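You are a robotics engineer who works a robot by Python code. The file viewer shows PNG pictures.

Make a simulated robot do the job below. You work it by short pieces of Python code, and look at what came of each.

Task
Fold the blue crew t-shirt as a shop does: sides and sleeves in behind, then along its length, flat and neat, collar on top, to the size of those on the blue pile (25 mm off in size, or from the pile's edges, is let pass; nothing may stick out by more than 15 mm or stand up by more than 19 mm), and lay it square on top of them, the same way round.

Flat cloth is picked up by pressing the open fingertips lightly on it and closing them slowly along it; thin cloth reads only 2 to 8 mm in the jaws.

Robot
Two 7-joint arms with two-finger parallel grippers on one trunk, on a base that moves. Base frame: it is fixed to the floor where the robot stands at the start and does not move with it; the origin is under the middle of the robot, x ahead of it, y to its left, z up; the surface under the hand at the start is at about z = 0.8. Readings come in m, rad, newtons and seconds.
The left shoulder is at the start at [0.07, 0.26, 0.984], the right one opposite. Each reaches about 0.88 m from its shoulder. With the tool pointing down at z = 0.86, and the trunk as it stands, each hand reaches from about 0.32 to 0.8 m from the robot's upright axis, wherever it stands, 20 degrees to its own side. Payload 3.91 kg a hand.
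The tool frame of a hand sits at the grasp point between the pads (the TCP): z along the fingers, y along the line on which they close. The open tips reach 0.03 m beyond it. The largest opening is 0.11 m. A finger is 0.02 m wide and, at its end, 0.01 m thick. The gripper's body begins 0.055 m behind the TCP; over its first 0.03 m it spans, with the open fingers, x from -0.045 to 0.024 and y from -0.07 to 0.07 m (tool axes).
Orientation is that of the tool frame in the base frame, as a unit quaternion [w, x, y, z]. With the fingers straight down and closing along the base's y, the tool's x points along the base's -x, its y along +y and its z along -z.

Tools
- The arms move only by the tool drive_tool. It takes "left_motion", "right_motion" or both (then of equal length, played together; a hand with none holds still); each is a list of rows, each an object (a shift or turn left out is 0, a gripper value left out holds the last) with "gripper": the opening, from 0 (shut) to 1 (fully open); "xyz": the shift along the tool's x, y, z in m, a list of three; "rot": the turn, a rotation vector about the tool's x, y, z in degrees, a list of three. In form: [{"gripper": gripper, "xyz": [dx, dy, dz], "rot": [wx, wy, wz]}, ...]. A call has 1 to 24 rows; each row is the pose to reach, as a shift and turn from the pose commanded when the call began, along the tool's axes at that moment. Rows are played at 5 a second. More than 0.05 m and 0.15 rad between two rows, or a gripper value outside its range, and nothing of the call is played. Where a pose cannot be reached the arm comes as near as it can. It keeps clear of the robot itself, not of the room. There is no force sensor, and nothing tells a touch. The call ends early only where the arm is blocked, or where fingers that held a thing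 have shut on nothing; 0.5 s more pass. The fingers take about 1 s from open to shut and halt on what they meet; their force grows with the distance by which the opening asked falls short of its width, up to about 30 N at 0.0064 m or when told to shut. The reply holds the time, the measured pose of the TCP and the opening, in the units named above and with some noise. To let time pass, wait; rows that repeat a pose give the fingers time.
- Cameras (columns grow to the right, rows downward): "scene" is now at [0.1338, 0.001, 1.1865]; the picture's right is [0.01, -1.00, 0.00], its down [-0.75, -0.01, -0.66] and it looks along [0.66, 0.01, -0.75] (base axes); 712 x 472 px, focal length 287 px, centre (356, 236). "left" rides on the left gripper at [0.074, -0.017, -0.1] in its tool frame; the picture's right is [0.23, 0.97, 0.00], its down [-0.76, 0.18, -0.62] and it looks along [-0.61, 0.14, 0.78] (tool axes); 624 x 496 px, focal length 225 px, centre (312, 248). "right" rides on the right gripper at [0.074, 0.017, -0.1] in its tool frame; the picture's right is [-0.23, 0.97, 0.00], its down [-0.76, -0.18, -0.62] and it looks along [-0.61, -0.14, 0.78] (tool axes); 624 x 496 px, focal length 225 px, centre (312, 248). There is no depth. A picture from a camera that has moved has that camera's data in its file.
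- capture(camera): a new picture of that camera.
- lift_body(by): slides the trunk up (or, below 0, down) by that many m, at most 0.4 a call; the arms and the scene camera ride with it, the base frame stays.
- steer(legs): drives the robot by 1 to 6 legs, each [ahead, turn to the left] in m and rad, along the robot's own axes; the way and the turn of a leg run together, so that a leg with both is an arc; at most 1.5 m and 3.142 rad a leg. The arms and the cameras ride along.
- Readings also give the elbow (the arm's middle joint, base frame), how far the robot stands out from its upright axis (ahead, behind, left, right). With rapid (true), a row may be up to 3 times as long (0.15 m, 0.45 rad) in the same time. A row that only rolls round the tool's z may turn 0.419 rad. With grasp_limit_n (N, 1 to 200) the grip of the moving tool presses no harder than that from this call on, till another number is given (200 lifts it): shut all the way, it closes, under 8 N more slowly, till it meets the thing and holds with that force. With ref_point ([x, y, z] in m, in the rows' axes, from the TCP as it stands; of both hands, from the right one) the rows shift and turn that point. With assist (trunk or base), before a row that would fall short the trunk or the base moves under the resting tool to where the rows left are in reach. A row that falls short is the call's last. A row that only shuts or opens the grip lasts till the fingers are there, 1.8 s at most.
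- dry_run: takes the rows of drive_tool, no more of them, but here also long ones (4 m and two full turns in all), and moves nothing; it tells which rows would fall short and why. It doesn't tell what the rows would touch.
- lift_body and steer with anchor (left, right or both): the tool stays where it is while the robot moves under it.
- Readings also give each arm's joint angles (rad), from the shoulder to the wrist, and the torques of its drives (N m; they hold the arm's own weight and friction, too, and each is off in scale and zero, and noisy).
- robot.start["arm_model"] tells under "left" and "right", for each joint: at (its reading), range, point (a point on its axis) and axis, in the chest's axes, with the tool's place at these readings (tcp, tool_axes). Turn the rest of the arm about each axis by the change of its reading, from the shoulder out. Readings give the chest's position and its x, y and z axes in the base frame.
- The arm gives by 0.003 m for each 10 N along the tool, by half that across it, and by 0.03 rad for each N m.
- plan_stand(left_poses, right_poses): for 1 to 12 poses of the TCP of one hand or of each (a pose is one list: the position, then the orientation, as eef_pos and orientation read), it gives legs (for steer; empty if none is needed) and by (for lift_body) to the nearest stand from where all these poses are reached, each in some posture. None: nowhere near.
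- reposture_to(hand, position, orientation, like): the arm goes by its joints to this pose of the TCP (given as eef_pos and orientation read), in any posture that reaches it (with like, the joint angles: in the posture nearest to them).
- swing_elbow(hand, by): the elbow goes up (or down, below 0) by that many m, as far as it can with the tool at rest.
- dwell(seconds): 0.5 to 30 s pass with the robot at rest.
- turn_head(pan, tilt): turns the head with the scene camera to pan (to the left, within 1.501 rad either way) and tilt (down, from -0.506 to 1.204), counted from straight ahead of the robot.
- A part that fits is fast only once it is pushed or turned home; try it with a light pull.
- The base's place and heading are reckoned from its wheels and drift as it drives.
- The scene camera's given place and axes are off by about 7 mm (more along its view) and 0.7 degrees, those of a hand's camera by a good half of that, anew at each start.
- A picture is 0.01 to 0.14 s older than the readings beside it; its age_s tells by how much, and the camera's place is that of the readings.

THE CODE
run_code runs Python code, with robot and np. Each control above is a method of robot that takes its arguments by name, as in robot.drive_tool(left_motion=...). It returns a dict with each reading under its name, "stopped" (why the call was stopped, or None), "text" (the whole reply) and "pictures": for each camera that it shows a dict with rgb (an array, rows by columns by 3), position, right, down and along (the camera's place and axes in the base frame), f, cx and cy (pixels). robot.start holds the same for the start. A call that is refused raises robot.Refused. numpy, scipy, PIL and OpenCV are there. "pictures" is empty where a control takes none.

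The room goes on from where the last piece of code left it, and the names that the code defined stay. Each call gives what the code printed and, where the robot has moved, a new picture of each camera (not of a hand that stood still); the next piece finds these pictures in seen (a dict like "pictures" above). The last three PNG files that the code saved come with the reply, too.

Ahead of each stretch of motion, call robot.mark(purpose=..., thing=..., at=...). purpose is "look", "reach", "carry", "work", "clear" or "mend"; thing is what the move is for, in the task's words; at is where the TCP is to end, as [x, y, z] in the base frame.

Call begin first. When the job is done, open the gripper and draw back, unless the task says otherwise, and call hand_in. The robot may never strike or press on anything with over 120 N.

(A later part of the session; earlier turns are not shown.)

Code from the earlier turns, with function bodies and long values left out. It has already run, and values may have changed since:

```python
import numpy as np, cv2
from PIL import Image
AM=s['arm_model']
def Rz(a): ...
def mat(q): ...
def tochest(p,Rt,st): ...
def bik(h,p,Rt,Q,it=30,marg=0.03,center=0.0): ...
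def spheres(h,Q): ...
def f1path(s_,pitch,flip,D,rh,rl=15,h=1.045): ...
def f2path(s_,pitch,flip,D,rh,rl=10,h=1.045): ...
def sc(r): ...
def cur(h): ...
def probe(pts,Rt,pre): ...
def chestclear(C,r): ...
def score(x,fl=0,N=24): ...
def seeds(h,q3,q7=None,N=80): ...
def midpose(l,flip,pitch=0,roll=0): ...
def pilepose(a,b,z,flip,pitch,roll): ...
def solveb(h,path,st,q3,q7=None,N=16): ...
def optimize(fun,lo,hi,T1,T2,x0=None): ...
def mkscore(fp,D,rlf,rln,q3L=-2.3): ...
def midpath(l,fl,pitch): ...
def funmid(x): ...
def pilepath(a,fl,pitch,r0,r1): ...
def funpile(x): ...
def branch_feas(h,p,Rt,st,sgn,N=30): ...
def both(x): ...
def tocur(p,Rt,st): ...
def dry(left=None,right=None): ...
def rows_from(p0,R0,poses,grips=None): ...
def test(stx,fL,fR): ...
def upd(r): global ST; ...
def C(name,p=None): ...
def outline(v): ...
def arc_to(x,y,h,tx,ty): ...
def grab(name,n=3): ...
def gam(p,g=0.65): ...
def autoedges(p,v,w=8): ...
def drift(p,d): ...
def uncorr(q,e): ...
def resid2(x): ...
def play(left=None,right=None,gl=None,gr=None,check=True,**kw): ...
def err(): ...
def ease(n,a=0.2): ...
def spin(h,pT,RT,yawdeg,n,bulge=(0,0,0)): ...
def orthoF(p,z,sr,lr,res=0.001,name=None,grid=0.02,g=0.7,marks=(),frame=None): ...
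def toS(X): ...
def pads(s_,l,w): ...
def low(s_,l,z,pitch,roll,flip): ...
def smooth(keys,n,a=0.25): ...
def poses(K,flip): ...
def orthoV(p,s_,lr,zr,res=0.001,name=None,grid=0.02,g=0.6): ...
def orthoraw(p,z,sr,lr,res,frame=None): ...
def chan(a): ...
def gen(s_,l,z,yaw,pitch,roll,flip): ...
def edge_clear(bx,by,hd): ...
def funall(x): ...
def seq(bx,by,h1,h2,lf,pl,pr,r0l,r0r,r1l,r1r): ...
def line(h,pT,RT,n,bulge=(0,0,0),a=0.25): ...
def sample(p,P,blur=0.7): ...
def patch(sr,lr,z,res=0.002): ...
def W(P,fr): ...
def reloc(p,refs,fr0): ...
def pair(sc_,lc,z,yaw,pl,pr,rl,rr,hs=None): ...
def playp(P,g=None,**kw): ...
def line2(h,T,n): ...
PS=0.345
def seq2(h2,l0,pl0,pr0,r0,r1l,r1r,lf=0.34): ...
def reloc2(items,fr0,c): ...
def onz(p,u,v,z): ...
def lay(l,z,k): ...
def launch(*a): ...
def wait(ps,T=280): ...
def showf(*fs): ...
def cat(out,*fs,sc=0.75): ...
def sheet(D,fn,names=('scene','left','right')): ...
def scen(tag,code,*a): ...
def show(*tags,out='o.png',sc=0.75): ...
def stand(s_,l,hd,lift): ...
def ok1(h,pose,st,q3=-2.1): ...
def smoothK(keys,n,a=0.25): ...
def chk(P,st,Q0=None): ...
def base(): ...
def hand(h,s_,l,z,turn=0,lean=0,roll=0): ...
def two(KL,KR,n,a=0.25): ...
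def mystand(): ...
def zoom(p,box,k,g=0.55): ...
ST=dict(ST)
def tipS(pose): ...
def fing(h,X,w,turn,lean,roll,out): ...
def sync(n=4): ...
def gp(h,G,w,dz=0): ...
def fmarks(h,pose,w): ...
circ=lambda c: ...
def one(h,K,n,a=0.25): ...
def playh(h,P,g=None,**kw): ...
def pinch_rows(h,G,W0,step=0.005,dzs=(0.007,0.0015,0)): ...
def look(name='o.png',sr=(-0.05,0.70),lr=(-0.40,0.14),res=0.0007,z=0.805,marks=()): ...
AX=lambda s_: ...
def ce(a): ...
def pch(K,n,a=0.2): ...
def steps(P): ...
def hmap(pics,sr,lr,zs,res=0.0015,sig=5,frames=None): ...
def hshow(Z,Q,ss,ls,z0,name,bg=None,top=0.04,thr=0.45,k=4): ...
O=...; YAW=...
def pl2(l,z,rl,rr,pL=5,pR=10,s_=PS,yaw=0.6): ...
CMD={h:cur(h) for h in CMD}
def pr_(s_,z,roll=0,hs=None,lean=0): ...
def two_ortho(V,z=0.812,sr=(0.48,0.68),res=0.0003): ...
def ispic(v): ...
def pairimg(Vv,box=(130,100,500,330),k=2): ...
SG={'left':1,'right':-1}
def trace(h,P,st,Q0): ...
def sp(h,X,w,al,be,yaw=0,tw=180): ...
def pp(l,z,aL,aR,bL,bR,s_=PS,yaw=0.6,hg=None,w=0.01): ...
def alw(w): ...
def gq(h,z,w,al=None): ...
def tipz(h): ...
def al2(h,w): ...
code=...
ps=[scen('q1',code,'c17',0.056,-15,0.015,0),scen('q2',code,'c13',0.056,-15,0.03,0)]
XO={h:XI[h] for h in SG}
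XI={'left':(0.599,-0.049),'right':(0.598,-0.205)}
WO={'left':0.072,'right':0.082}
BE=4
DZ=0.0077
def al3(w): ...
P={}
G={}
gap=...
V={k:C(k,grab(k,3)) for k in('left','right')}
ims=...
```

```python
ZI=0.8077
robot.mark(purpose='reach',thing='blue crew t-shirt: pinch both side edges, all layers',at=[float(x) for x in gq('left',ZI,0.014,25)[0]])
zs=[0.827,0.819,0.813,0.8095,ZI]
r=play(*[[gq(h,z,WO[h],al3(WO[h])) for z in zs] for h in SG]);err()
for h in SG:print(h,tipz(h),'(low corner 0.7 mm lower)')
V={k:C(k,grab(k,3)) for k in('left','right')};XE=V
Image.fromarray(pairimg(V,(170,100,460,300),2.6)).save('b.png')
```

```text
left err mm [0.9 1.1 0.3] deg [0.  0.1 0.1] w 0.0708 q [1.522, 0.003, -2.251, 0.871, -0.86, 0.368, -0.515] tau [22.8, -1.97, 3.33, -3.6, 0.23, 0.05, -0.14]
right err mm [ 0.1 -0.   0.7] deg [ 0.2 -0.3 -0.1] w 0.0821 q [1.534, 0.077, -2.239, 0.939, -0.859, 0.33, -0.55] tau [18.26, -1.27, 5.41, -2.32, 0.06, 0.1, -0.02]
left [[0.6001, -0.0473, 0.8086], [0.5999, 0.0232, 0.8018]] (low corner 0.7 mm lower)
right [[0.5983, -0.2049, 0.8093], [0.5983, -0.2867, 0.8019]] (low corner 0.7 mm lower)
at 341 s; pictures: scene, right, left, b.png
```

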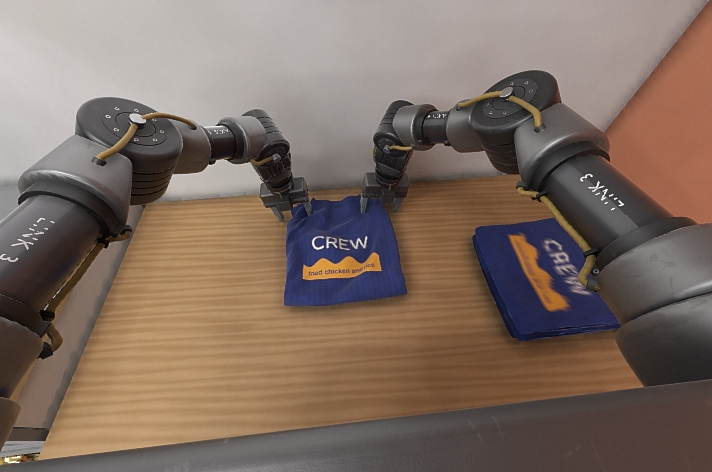

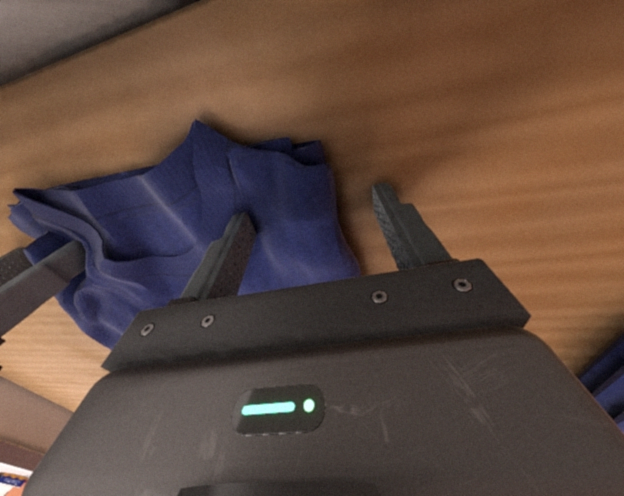

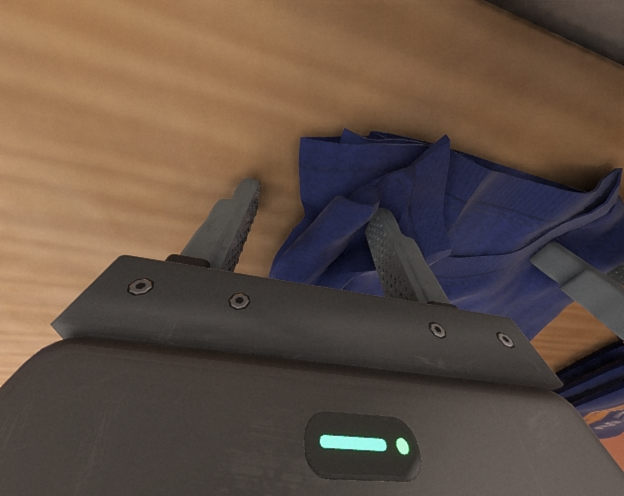

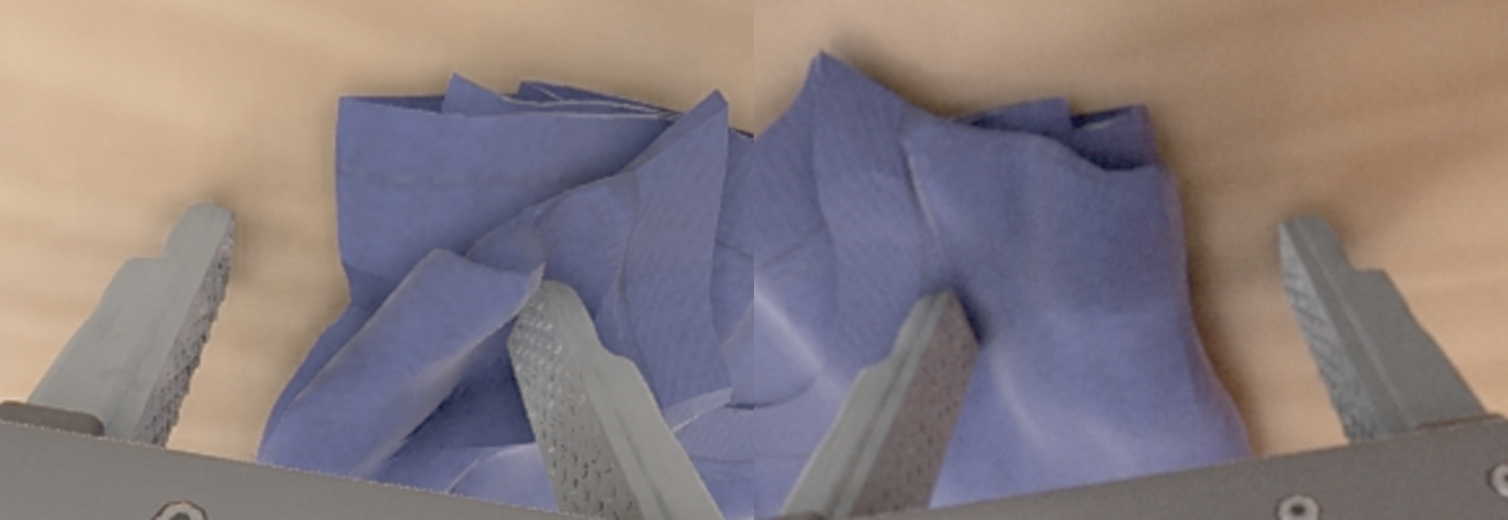

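```python
h='left';w=WO[h];a0=al3(w)
K=[(0.599,-0.049,0.8100,4),(0.599,-0.046,0.8120,5),(0.6,-0.039,0.8122,6),(0.601,-0.031,0.8122,7),(0.602,-0.023,0.812,7),(0.603,-0.015,0.8118,7),(0.604,-0.007,0.8118,7),(0.604,0.000,0.8125,7),(0.604,0.006,0.817,7),(0.603,0.007,0.828,7),(0.602,0.000,0.840,6),(0.601,-0.015,0.847,5),(0.6,-0.033,0.848,4),(0.599,-0.045,0.847,4),(0.599,-0.049,0.845,4)]
P=[sp(h,k[:3],w,a0,k[3]) for k in K]
print('cam box',max(toS(p+Rt@np.array([0.104,-0.02*SG[h],-0.113]))[0] for p,Rt in P))
robot.mark(purpose='mend',thing='blue crew t-shirt: stroke the left shoulder corner flat',at=[float(x) for x in P[-1][0]])
r=play(P,None);err()
V={k:C(k,grab(k,3)) for k in('left','right')};XF=V
ims=[orthoF(V[h],0.808,(0.52,0.68),lr,0.00025,None,grid=0.01,g=0.45,marks=fmarks(h,gq(h,0.8077,WO[h],al3(WO[h])),WO[h])) for h,lr in(('left',(-0.09,0.05)),('right',(-0.31,-0.17)))]
Image.fromarray(np.hstack(ims)).save('a.png')
Image.fromarray(np.hstack([zoom(V['left'],(230,100,520,300),2.6,0.5),zoom(V['right'],(0,100,290,300),2.6,0.5)])).save('b.png')
```

```text
cam box 0.6937714854816118
left err mm [ 0.7  0.8 -1.2] deg [ 0.2 -0.   0.2] w 0.0708 q [1.59, 0.035, -2.204, 0.955, -0.916, 0.353, -0.501] tau [25.52, 0.01, 4.51, -4.73, 0.11, 0.11, -0.25]
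right err mm [0.2 0.1 0.6] deg [ 0.2 -0.2 -0.2] w 0.0821 q [1.534, 0.077, -2.239, 0.939, -0.86, 0.332, -0.548] tau [18.75, -0.19, 5.57, -1.92, 0.25, -0.06, 0.02]
at 345 s; pictures: scene, left, a.png, b.png
```

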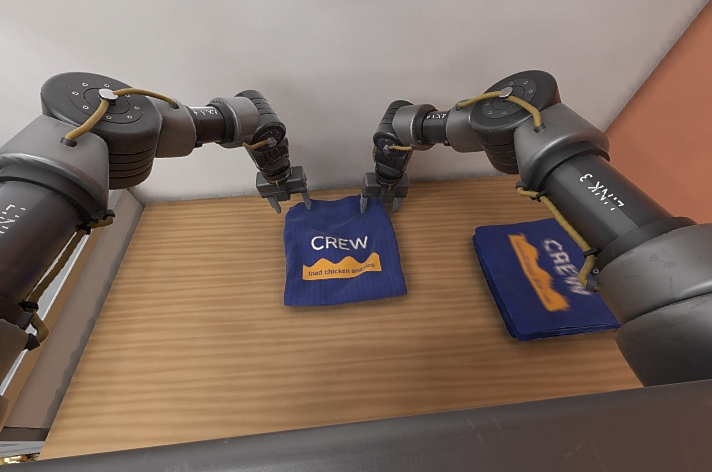

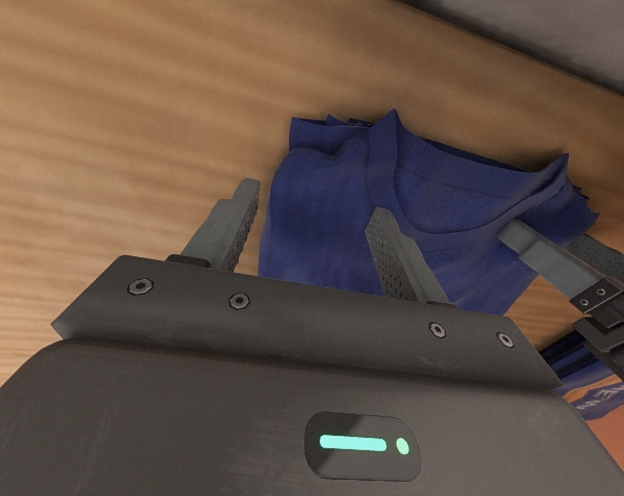

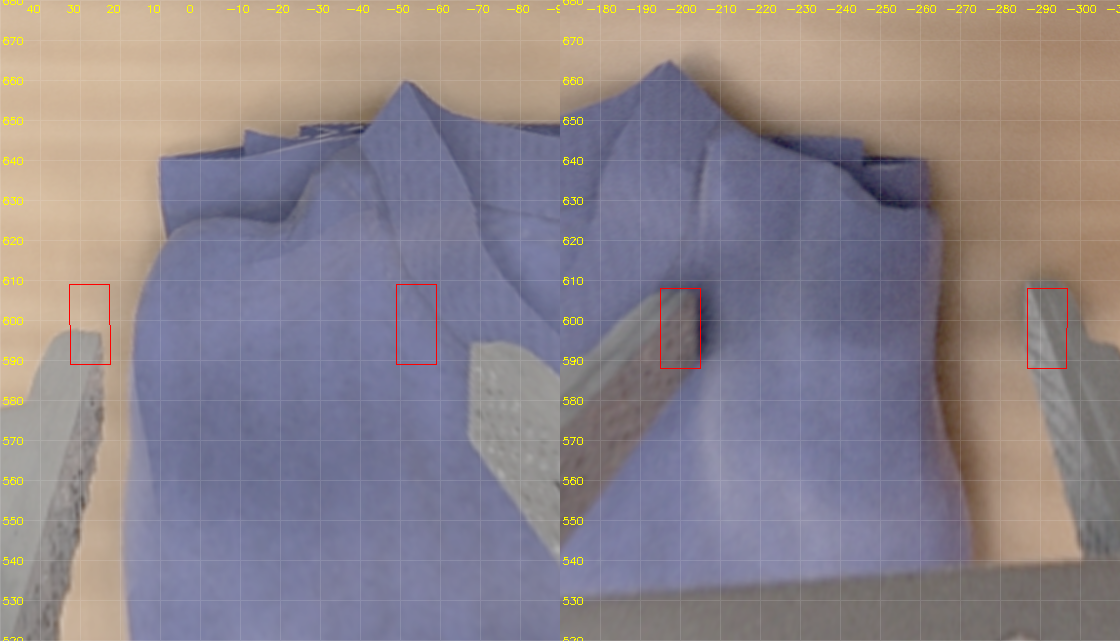

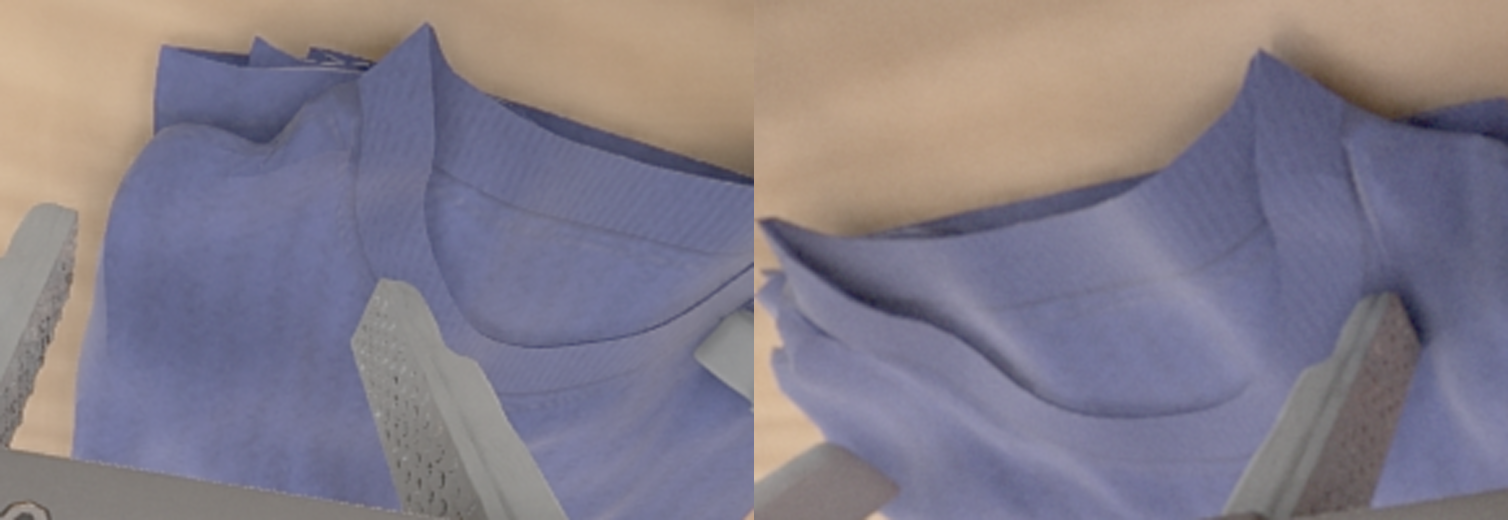

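```python
XI['left']=(0.599,-0.046);WO['left']=0.076
robot.mark(purpose='reach',thing='blue crew t-shirt: pinch both side edges, all layers',at=[float(x) for x in gq('left',ZI,0.014,25)[0]])
zs=[0.839,0.829,0.819,0.813,0.8095,ZI]
N=14;WS={h:np.linspace(WO[h],0.013,N+1)[1:] for h in SG}
P={h:[gq(h,ZI,w,al3(w)) for w in WS[h]]+[gq(h,ZI,0.012,25)]*2 for h in SG};G={h:list(WS[h]/0.11)+[0.055,0] for h in SG}
P['left']=[gq('left',z,WO['left'],al3(WO['left'])) for z in zs]+P['left'];G['left']=[WO['left']/0.11]*6+G['left']
P['right']=[CMD['right']]*6+P['right'];G['right']=[None]*6+G['right']
r=play(P['left'],P['right'],G['left'],G['right']);print(r['stopped']);err()
for h in SG:print(h,tipz(h))
V={k:C(k,grab(k,3)) for k in('left','right')};XG=V
Image.fromarray(pairimg(V,(190,110,440,300),3)).save('a.png')
```

```text
None
left err mm [0.2 0.6 1.1] deg [ 0. -0.  0.] w 0.0087 q [1.431, 0.188, -2.012, 0.953, -0.71, 0.37, -0.616] tau [22.84, -1.21, 4.83, -3.0, 0.71, -0.21, -0.06]
right err mm [-0.6 -0.3  1.5] deg [-0.2 -0.2 -0. ] w 0.009 q [1.459, 0.23, -2.077, 0.998, -0.656, 0.398, -0.599] tau [18.07, -1.55, 7.16, -0.72, 0.47, 0.33, 0.07]
left [[0.5993, -0.0439, 0.8088], [0.5993, -0.036, 0.8051]]
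right [[0.5975, -0.2067, 0.8092], [0.5975, -0.2149, 0.8055]]
at 355 s; pictures: scene, right, left, a.png
```

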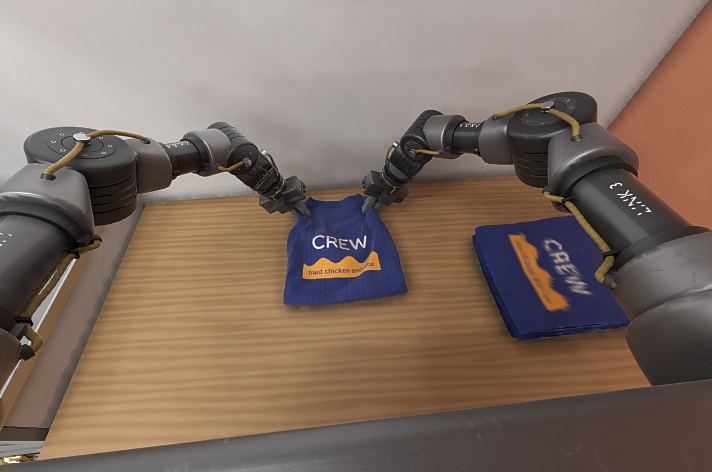

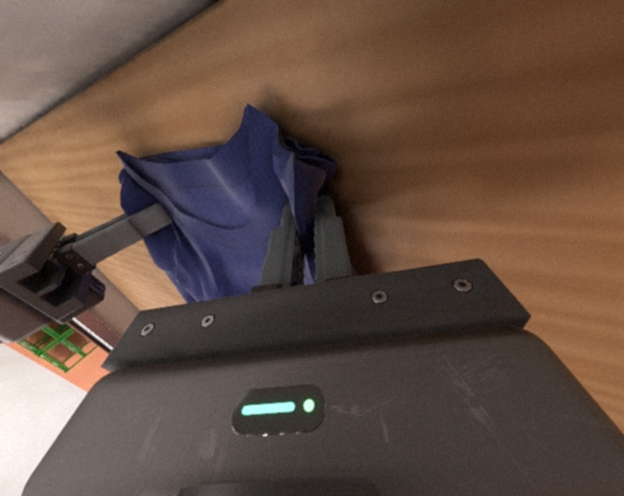

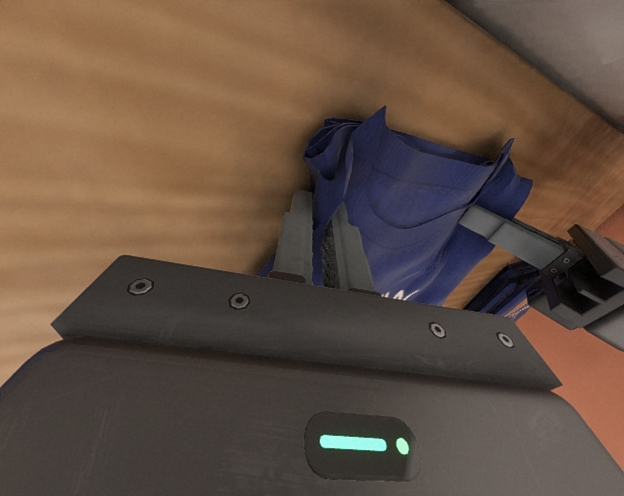

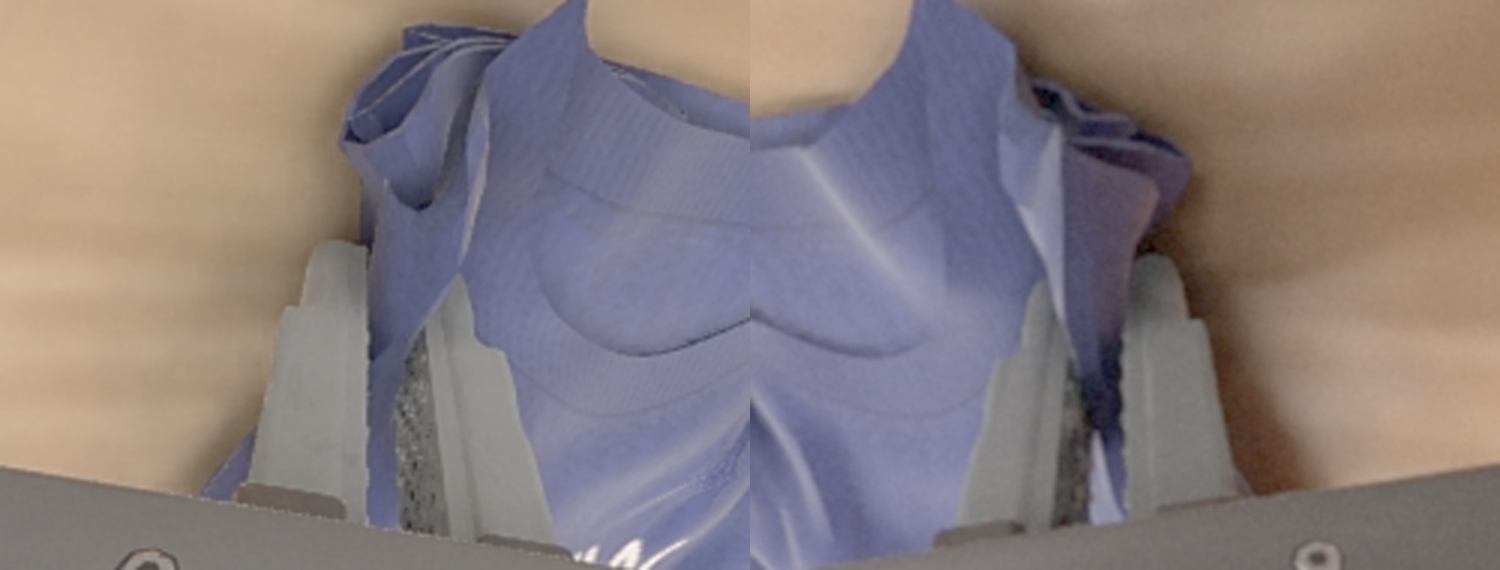

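```python
LC=-0.1255;HG=0.0812
def hp(s_,z,be,al=22,lc=None,hg=None):
    lc=LC if lc is None else lc;hg=HG if hg is None else hg
    return sp('left',(s_,lc+hg,z),0.009,al,be),sp('right',(s_-0.001,lc-hg,z),0.009,al,be)
K=pch([(0.599,0.8085,4,25),(0.597,0.835,8,24.5),(0.592,0.862,12,24),(0.585,0.89,16,23)],9,0.3)
P=[hp(*k) for k in K]
robot.mark(purpose='carry',thing='blue crew t-shirt: lift the folded shirt by its collar end',at=[float(x) for x in P[-1][0][0]])
r=playp(P);print(r['stopped']);err()
V={k:C(k,grab(k,3)) for k in('left','right','scene')};XH=V
Image.fromarray(pairimg(V,(150,60,480,320),2.3)).save('a.png')
Image.fromarray(zoom(V['scene'],(230,130,460,330),4.5,0.55)).save('b.png')
```

```text
None
left err mm [ 0.8  0.3 -2.3] deg [ 0.1 -0.1  0. ] w 0.0081 q [1.567, 0.36, -1.909, 1.447, -0.752, -0.044, -0.415] tau [24.12, -0.13, 7.06, -2.44, 0.97, -0.12, -0.21]
right err mm [ 0.5  0.4 -1.3] deg [0.1 0.  0.1] w 0.0087 q [1.604, 0.401, -1.979, 1.475, -0.698, -0.003, -0.422] tau [19.03, -0.87, 11.2, -0.79, 0.89, 0.0, 0.07]
at 359 s; pictures: scene, right, left, a.png, b.png
```

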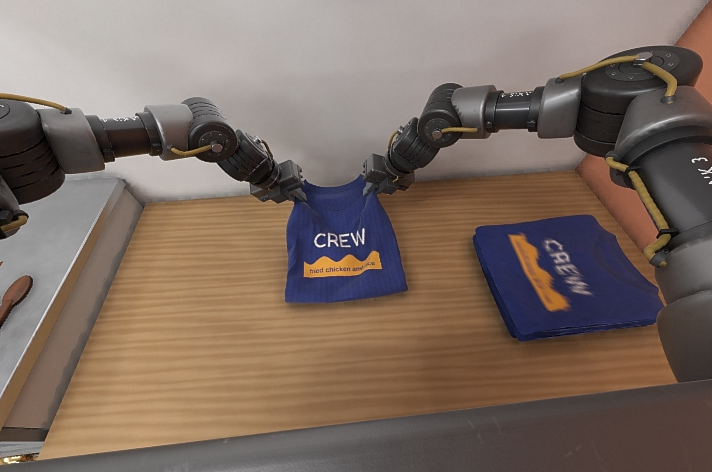

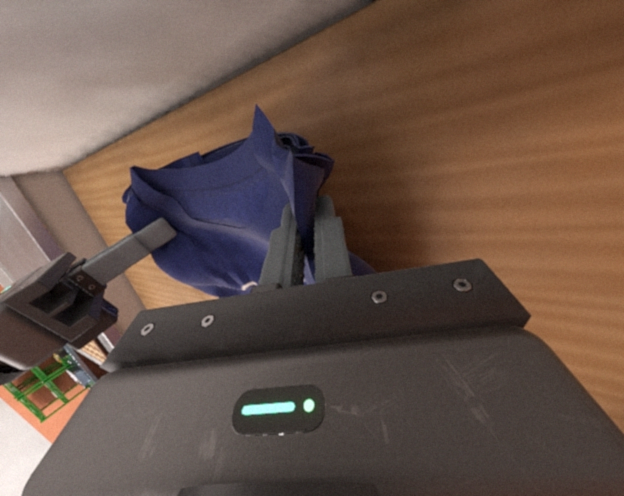

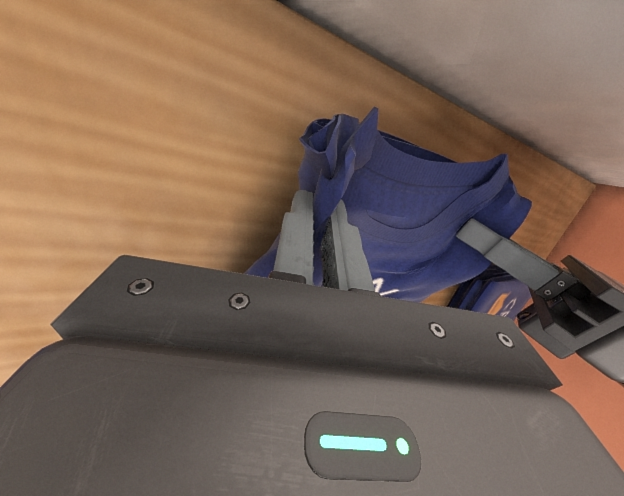

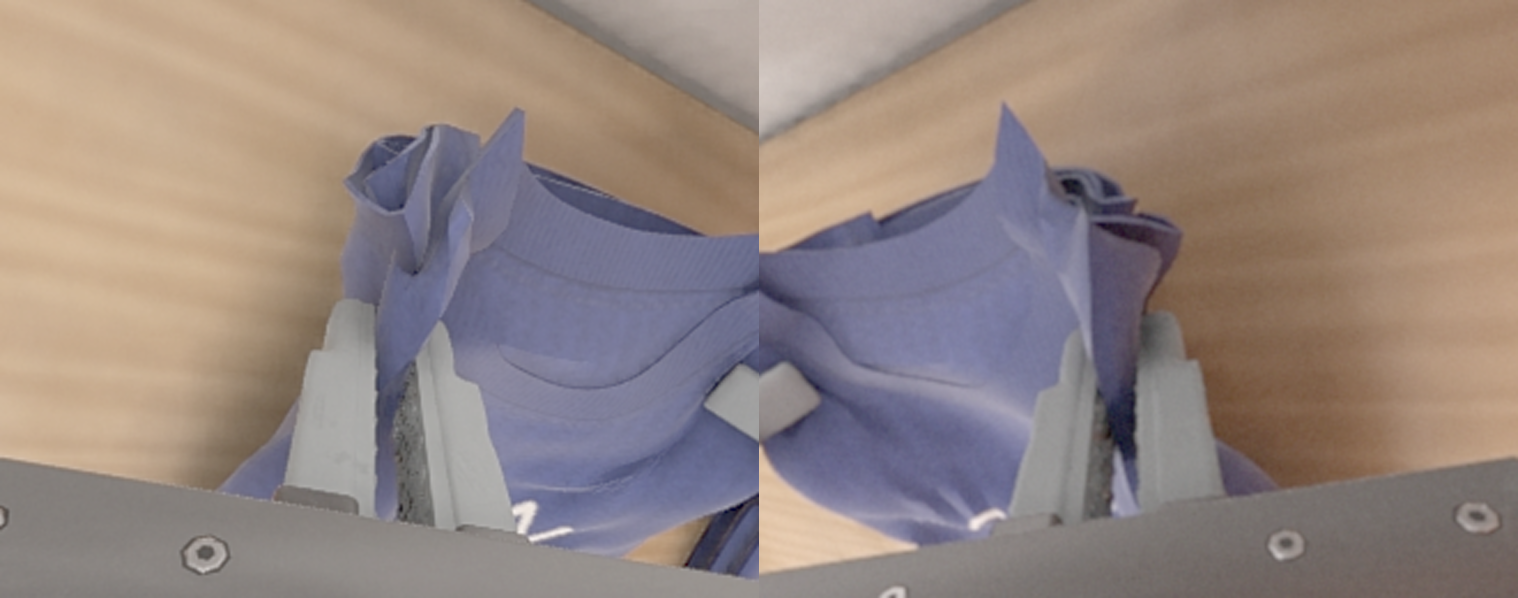

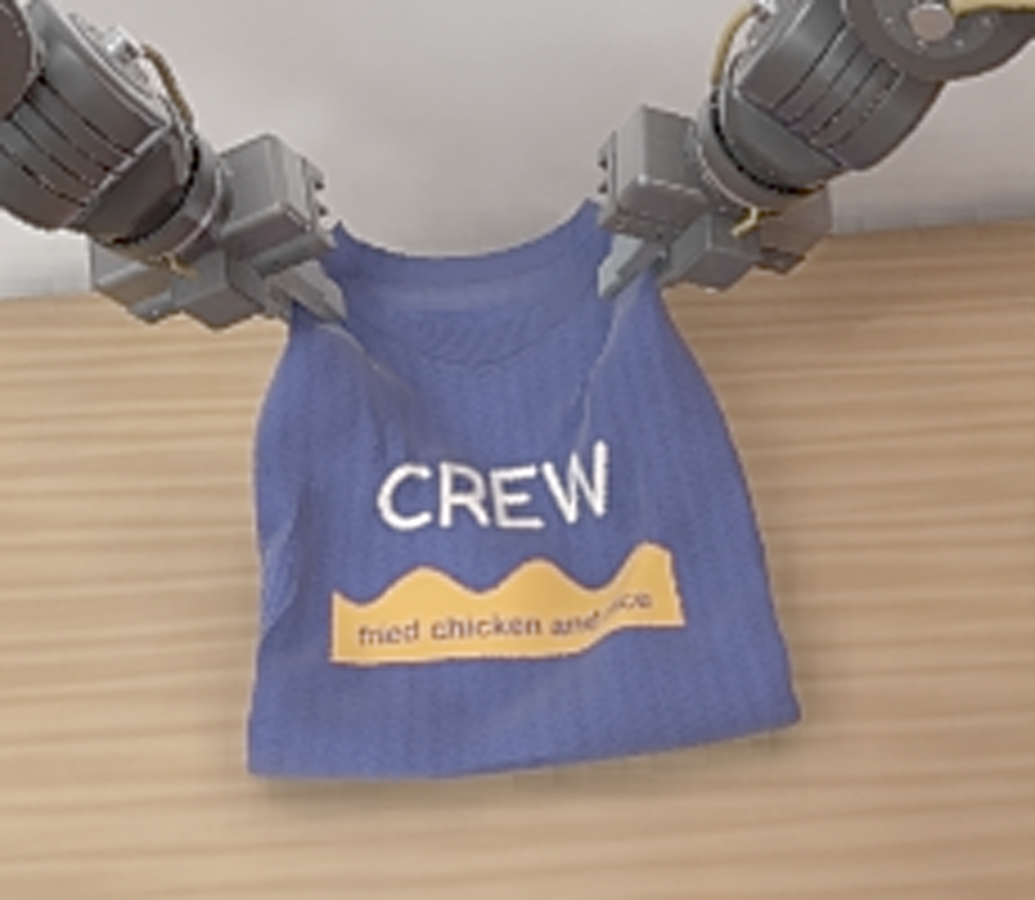

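```python
print({k:v for k,v in ST.items() if k not in('text',)})
st=mystand();print(st,toS(base()),st[2]-YAW)
def pw(s_,l,z,yaw,aL,aR,bL,bR,hg=None,w=0.009):
    d=Rz(yaw)@np.array([0,HG if hg is None else hg,0])
    return sp('left',(s_+d[0],l+d[1],z),w,aL,bL,yaw),sp('right',(s_-d[0],l-d[1],z),w,aR,bR,yaw)
QE={}
K=pch([(0.585,0.89,16),(0.555,0.98,23),(0.51,1.07,29),(0.46,1.17,33)],8)
for i,h in enumerate(SG):
    T=trace(h,[pw(s_,LC,z,0,22,22,b,b)[i] for s_,z,b in K],st,ST[h+'_joint angles']);QE[h]=T[-1,:7];print(h,np.round(T[-1],2),T[:,7].max())
for hd in(-61,-63):
  for lift in(0.255,0.2,0.15,0.10):
    st2=stand(-0.10,-0.112,hd,lift)
    for i,h in enumerate(SG):
        res=[]
        for al in(-10,0,10,20):
            b0=None
            for be in range(10,66,3):
                P=[pw(PS,l,z,-89.4,al,al,be,be,hg,w)[i] for l,z,hg,w in((-0.55,1.05,HG,0.009),(-0.65,0.98,HG,0.009),(-0.72,0.92,HG,0.009),(-0.745,0.875,HG,0.009),(-0.745,0.866,0.135,0.04))]
                T=trace(h,P,st2,QE[h])
                if T[-1,7]<1 and T[-1,3]>0.3:b0=be;break
            res.append((al,b0))
        print(hd,lift,h,res)
```

```text
{'stopped': None, 'clock': 358.4, 'left_eef_pos': [0.9444, -0.0222, 0.9152], 'left_orientation': [0.192, 0.969, 0.062, 0.144], 'left_grip_width': 0.0081, 'left_joint angles': [1.567, 0.36, -1.909, 1.447, -0.752, -0.044, -0.415], 'left_joint torques': [24.12, -0.13, 7.06, -2.44, 0.97, -0.12, -0.21], 'left_elbow': [0.724, 0.245, 1.228], 'right_eef_pos': [0.9567, -0.215, 0.9162], 'right_orientation': [-0.203, 0.971, 0.007, 0.129], 'right_grip_width': 0.0087, 'right_joint angles': [1.604, 0.401, -1.979, 1.475, -0.698, -0.003, -0.422], 'right_joint torques': [19.03, -0.87, 11.2, -0.79, 0.89, 0.0, 0.07], 'right_elbow': [0.768, -0.501, 1.239], "left joints allow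 a turn about the tool's z of": [2.967, -3.84], "right joints allow a turn about the tool's z of": [3.84, -2.793], 'trunk travel left (down, up)': [-0.75, 0.19], 'robot x, y, heading': [0.3126, -0.1505, 0.064], 'stands out': [0.7, 0.28, 0.44, 0.46], 'chest position': [0.3148, -0.1487, 1.2393], 'chest axes': [[0.9978, 0.0658, -0.0003], [-0.0658, 0.9978, 0.0], [0.0003, 0.0, 1.0]], 'head pan, tilt': [-0.099, 0.951]}
(0.3126, -0.1505, np.float64(3.666929888837269), 0.2551000000000001) [-0.062 -0.112  0.   ] -0.35612329437808965
left [ 2.32  0.42 -1.9   2.21 -0.96 -0.12  0.38  0.  ] 6.467900892249485e-10
right [ 2.31  0.49 -1.9   2.23 -0.96 -0.11  0.32  0.  ] 7.054336726363071e-10
-61 0.255 left [(-10, 34), (0, 37), (10, 46), (20, 55)]
-61 0.255 right [(-10, 19), (0, 10), (10, 10), (20, 10)]
-61 0.2 left [(-10, 28), (0, 34), (10, 40), (20, 46)]
-61 0.2 right [(-10, 22), (0, 10), (10, 10), (20, 10)]
-61 0.15 left [(-10, 28), (0, 31), (10, 37), (20, 43)]
-61 0.15 right [(-10, 25), (0, 10), (10, 10), (20, 10)]
-61 0.1 left [(-10, 28), (0, 31), (10, 34), (20, 40)]
-61 0.1 right [(-10, 40), (0, 10), (10, 10), (20, 10)]
-63 0.255 left [(-10, 31), (0, 34), (10, 40), (20, 49)]
-63 0.255 right [(-10, 16), (0, 13), (10, 10), (20, 10)]
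-63 0.2 left [(-10, 25), (0, 31), (10, 37), (20, 43)]
-63 0.2 right [(-10, 22), (0, 10), (10, 10), (20, 10)]
-63 0.15 left [(-10, 25), (0, 28), (10, 34), (20, 40)]
-63 0.15 right [(-10, 22), (0, 10), (10, 10), (20, 10)]
-63 0.1 left [(-10, 25), (0, 28), (10, 31), (20, 37)]
-63 0.1 right [(-10, 25), (0, 10), (10, 10), (20, 10)]
at 359 s; pictures: none, as the robot has not moved
```

```python
def report(h,T,st_):
    m=AM[h];marg=np.minimum(T[:,:7]-m['lo'],m['hi']-T[:,:7]).min();Cc,rr=spheres(h,T[:,:7]);cl=chestclear(Cc,rr).min()
    print(h,'err',T[:,7].max().round(2),'margin',marg.round(2),'chest',cl.round(3),'end',np.round(T[-1,:7],2))
K=pch([(0.585,0.89,16),(0.555,0.99,24),(0.51,1.10,32),(0.47,1.24,40)],10)
for i,h in enumerate(SG):
    T=trace(h,[pw(s_,LC,z,0,22,22,b,b)[i] for s_,z,b in K],st,ST[h+'_joint angles']);QE[h]=T[-1,:7];report(h,T,st)
# where the packet is after a plain turn by -30 deg, then anchored turn to -62
B=np.array([-0.10,-0.112]);rel=np.array([0.47+0.062,LC+0.112]);print('after -31',B+Rz(-31)[:2,:2]@rel,'after -62',B+Rz(-62)[:2,:2]@rel)
c=B+Rz(-31)[:2,:2]@rel
for i,h in enumerate(SG):
    Q=QE[h];out=[]
    for hd in np.linspace(-31,-62,6):
        T=trace(h,[pw(c[0],c[1],1.24,-31,22,22,40,40)[i]],stand(*B,hd,0.255),Q);Q=T[-1,:7];out.append(T[-1])
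    report(h,np.array(out),None)
    st2=stand(*B,-62,0.255)
    T=trace(h,[pw(c[0]+(PS-c[0])*k,c[1]+(-0.44-c[1])*k,1.24,-31-58.4*k,22,22,40,40)[i] for k in np.linspace(0,1,8)],st2,Q);report(h,T,None);Q=T[-1,:7]
    st3=stand(*B,-62,0.17)
    K2=pch([(-0.44,1.155,22,22,40),(-0.46,1.125,20,22,40),(-0.53,1.10,16,22,38),(-0.62,1.04,12,22,36),(-0.70,0.96,8,20,35),(-0.745,0.875,5,18,35)],12)
    T=trace(h,[pw(PS,l,z,-89.4,aL,aR,b,b)[i] for l,z,aL,aR,b in K2],st3,Q);report(h,T,None)
    # plain turn all the way
    c2=B+Rz(-62)[:2,:2]@rel
    T=trace(h,[pw(c2[0]+(PS-c2[0])*k,c2[1]+(-0.44-c2[1])*k,1.24,-62-27.4*k,22,22,40,40)[i] for k in np.linspace(0,1,8)],st2,QE[h]);report(h,T,None)
```

```text
left err 0.0 margin 0.35 chest 0.101 end [ 2.46  0.41 -1.88  2.16 -1.   -0.07  0.41]
right err 0.0 margin 0.33 chest 0.109 end [ 2.45  0.47 -1.88  2.18 -1.   -0.06  0.35]
after -31 [ 0.349 -0.398] after -62 [ 0.138 -0.588]
left err 31.86 margin 0.03 chest 0.1 end [ 2.94  0.86 -2.18  2.48 -1.27  0.17  0.59]
left err 31.86 margin 0.03 chest 0.16 end [ 2.35  1.13 -1.84  1.9  -1.03  0.47 -0.86]
left err 0.0 margin 0.44 chest 0.103 end [ 1.61  0.29 -1.88  0.82 -0.74  0.21 -1.33]
left err 0.0 margin 0.32 chest 0.1 end [ 2.35  1.13 -1.84  1.9  -1.03  0.47 -0.86]
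right err 0.0 margin 0.33 chest 0.047 end [ 2.26 -0.04 -1.7   1.66 -0.81  0.06 -0.03]
right err 29.99 margin 0.03 chest 0.017 end [ 2.5  -0.37 -1.62  1.59 -1.44  0.14  1.  ]
right err 56.05 margin 0.03 chest 0.016 end [ 1.64 -0.16 -1.9   0.99 -1.1  -0.4   0.16]
right err 29.99 margin 0.03 chest 0.018 end [ 2.5  -0.37 -1.62  1.59 -1.44  0.14  1.  ]
at 359 s; pictures: none, as the robot has not moved
```

```python
def qual(h,pose,st_,Q0):
    pc,Rc=tochest(*pose,st_);Q,e=bik(h,pc,Rc,np.atleast_2d(Q0),it=50,center=1.0);m=AM[h]
    if e[0]>1e-3:return None
    Cc,rr=spheres(h,Q);return (round(float(np.minimum(Q-m['lo'],m['hi']-Q).min()),2),round(float(chestclear(Cc,rr).min()),3))
Q0R=np.array([2.1,0,-1.8,1.4,-1.0,0,0.5]);Q0L=np.array([2.1,0.9,-1.84,1.7,-1.03,0.4,-0.9])
for hd in(-55,-61):
  for lift in(0.255,0.21,0.17):
    for l,z in((-0.49,1.16),):
        print('hd',hd,'lift',lift,l,z)
        for al in(0,10,20):print('  R al',al,[(be,qual('right',pw(PS,l,z,-89.4,al,al,be,be)[1],stand(*B,hd,lift),Q0R)) for be in(5,15,25,35)])
        print('  L al 15',[(be,qual('left',pw(PS,l,z,-89.4,15,15,be,be)[0],stand(*B,hd,lift),Q0L)) for be in(5,15,25,35)])
```

```text
hd -55 lift 0.255 -0.49 1.16
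  R al 0 [(5, (0.07, 0.019)), (15, (0.03, 0.016)), (25, None), (35, None)]
  R al 10 [(5, (0.24, 0.034)), (15, (0.16, 0.027)), (25, (0.07, 0.02)), (35, None)]
  R al 20 [(5, (0.37, 0.048)), (15, (0.28, 0.038)), (25, (0.17, 0.028)), (35, (0.06, 0.019))]
  L al 15 [(5, (0.26, 0.093)), (15, (0.42, 0.115)), (25, (0.49, 0.133)), (35, (0.56, 0.149))]
hd -55 lift 0.21 -0.49 1.16
  R al 0 [(5, (0.04, 0.018)), (15, None), (25, None), (35, None)]
  R al 10 [(5, (0.23, 0.033)), (15, (0.16, 0.027)), (25, (0.08, 0.022)), (35, None)]
  R al 20 [(5, (0.37, 0.048)), (15, (0.29, 0.039)), (25, (0.19, 0.031)), (35, (0.08, 0.023))]
  L al 15 [(5, (0.16, 0.084)), (15, (0.38, 0.108)), (25, (0.46, 0.128)), (35, (0.52, 0.144))]
hd -55 lift 0.17 -0.49 1.16
  R al 0 [(5, None), (15, None), (25, None), (35, None)]
  R al 10 [(5, (0.2, 0.032)), (15, (0.14, 0.028)), (25, (0.07, 0.024)), (35, None)]
  R al 20 [(5, (0.36, 0.047)), (15, (0.28, 0.041)), (25, (0.2, 0.034)), (35, (0.09, 0.027))]
  L al 15 [(5, (0.03, 0.072)), (15, (0.32, 0.101)), (25, (0.44, 0.122)), (35, (0.5, 0.14))]
hd -61 lift 0.255 -0.49 1.16
  R al 0 [(5, None), (15, None), (25, None), (35, None)]
  R al 10 [(5, (0.11, 0.022)), (15, (0.05, 0.017)), (25, None), (35, None)]
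  R al 20 [(5, (0.26, 0.036)), (15, (0.18, 0.028)), (25, (0.09, 0.02)), (35, None)]
  L al 15 [(5, (0.27, 0.113)), (15, (0.37, 0.133)), (25, (0.44, 0.151)), (35, (0.5, 0.165))]
hd -61 lift 0.21 -0.49 1.16
  R al 0 [(5, None), (15, None), (25, None), (35, None)]
  R al 10 [(5, (0.1, 0.021)), (15, (0.04, 0.018)), (25, None), (35, None)]
  R al 20 [(5, (0.25, 0.035)), (15, (0.19, 0.029)), (25, (0.1, 0.023)), (35, (0.03, 0.015))]
  L al 15 [(5, (0.19, 0.105)), (15, (0.34, 0.127)), (25, (0.41, 0.145)), (35, (0.46, 0.161))]
hd -61 lift 0.17 -0.49 1.16
  R al 0 [(5, None), (15, None), (25, None), (35, None)]
  R al 10 [(5, (0.07, 0.021)), (15, (0.03, 0.018)), (25, None), (35, None)]
  R al 20 [(5, (0.24, 0.035)), (15, (0.18, 0.03)), (25, (0.1, 0.025)), (35, (0.03, 0.018))]
  L al 15 [(5, (0.08, 0.095)), (15, (0.31, 0.12)), (25, (0.38, 0.14)), (35, (0.43, 0.156))]
at 359 s; pictures: none, as the robot has not moved
```

```python
K=pch([(0.585,0.89,16,23),(0.557,0.985,20,24),(0.515,1.085,23,25),(0.485,1.16,24,26),(0.475,1.22,24,26)],18,0.25)
PLIFT=[hp(*k) for k in K];print(max(steps([p[0] for p in PLIFT])))
for i,h in enumerate(SG):
    T=trace(h,[p[i] for p in PLIFT],st,ST[h+'_joint angles']);QE[h]=T[-1,:7];report(h,T,st)
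rel=np.array([0.475+0.062,LC+0.112]);c2=B+Rz(-61)[:2,:2]@rel;print(c2)
st2=stand(*B,-61,0.255);st3=stand(*B,-61,0.195)
for i,h in enumerate(SG):
    T=trace(h,[pw(c2[0]+(PS-c2[0])*k,c2[1]+(-0.49-c2[1])*k,1.22,-61-28.4*k,26-4*k,26+3*k,24-4*k,24-4*k)[i] for k in np.linspace(0,1,8)],st2,QE[h]);report(h,T,None)
    K2=pch([(-0.49,1.16,22,29,20,20),(-0.50,1.125,21,28,21,21),(-0.55,1.095,18,26,24,24),(-0.63,1.03,13,23,29,28),(-0.70,0.955,8,21,33,30),(-0.745,0.875,5,20,36,30)],12)
    T=trace(h,[pw(PS,l,z,-89.4,aL,aR,b,b2)[i] for l,z,aL,aR,b,b2 in K2]+[pw(PS,-0.745,0.866,-89.4,5,20,37,30,0.135,0.04)[i]],st3,T[-1,:7]);report(h,T,None)
    Cc,rr=spheres(h,T[:,:7]);print('lowest arm sphere',(Cc[:,:11,2]-rr[:11]).min()+0.9842+0.195)
print(dry([p[0] for p in PLIFT],[p[1] for p in PLIFT]))
```

```text
(np.float64(0.031), 0.017)
left err 0.0 margin 0.48 chest 0.111 end [ 2.33  0.5  -1.85  1.99 -0.92  0.2   0.19]
right err 0.0 margin 0.47 chest 0.115 end [ 2.33  0.55 -1.85  2.01 -0.93  0.22  0.14]
[ 0.149 -0.588]
left err 0.0 margin 0.4 chest 0.11 end [ 2.34  0.71 -2.14  1.46 -1.07  0.83 -1.06]
left err 0.0 margin 0.37 chest 0.091 end [ 1.52  0.17 -2.15  0.4  -0.5   0.56 -1.3 ]
lowest arm sphere 0.9953055250427221
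right err 0.0 margin 0.24 chest 0.034 end [ 2.44 -0.16 -1.82  1.67 -1.01  0.2   0.98]
right err 0.0 margin 0.22 chest 0.032 end [ 1.61  0.1  -1.91  1.35 -1.03 -0.47  0.23]
lowest arm sphere 0.993213335443621
every row is in reach
at 360 s; pictures: scene
```

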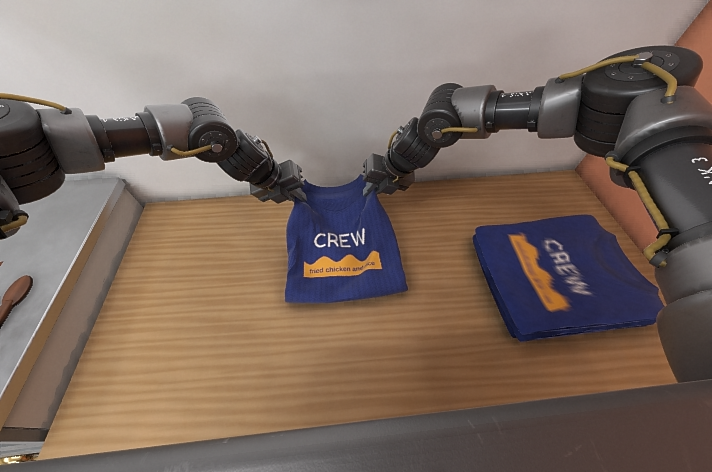

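```python
XHS=XH['scene'];FRX=(O.copy(),YAW)
robot.mark(purpose='carry',thing='blue crew t-shirt: lift it clear, on the way to the blue pile',at=[float(x) for x in PLIFT[-1][0][0]])
r=playp(PLIFT);print(r['stopped']);err()
V={k:C(k,grab(k,3)) for k in('left','right','scene')};XJ=V
Image.fromarray(pairimg(V,(150,60,480,320),2.3)).save('a.png')
Image.fromarray(zoom(V['scene'],(180,0,520,330),3,0.55)).save('b.png')
```

```text
None
left err mm [ 0.8 -0.2 -2.1] deg [ 0.4  0.2 -0.2] w 0.0081 q [2.196, 0.508, -1.634, 1.981, -1.119, 0.169, 0.161] tau [18.37, -2.67, 6.84, -5.73, 0.63, -0.46, -0.07]
right err mm [ 0.4  0.5 -1.6] deg [-0.1  0.2 -0.1] w 0.0087 q [2.243, 0.571, -1.709, 2.009, -1.059, 0.201, 0.126] tau [13.81, -3.18, 10.28, -4.06, 0.67, -0.27, 0.03]
at 365 s; pictures: scene, right, left, a.png, b.png
```

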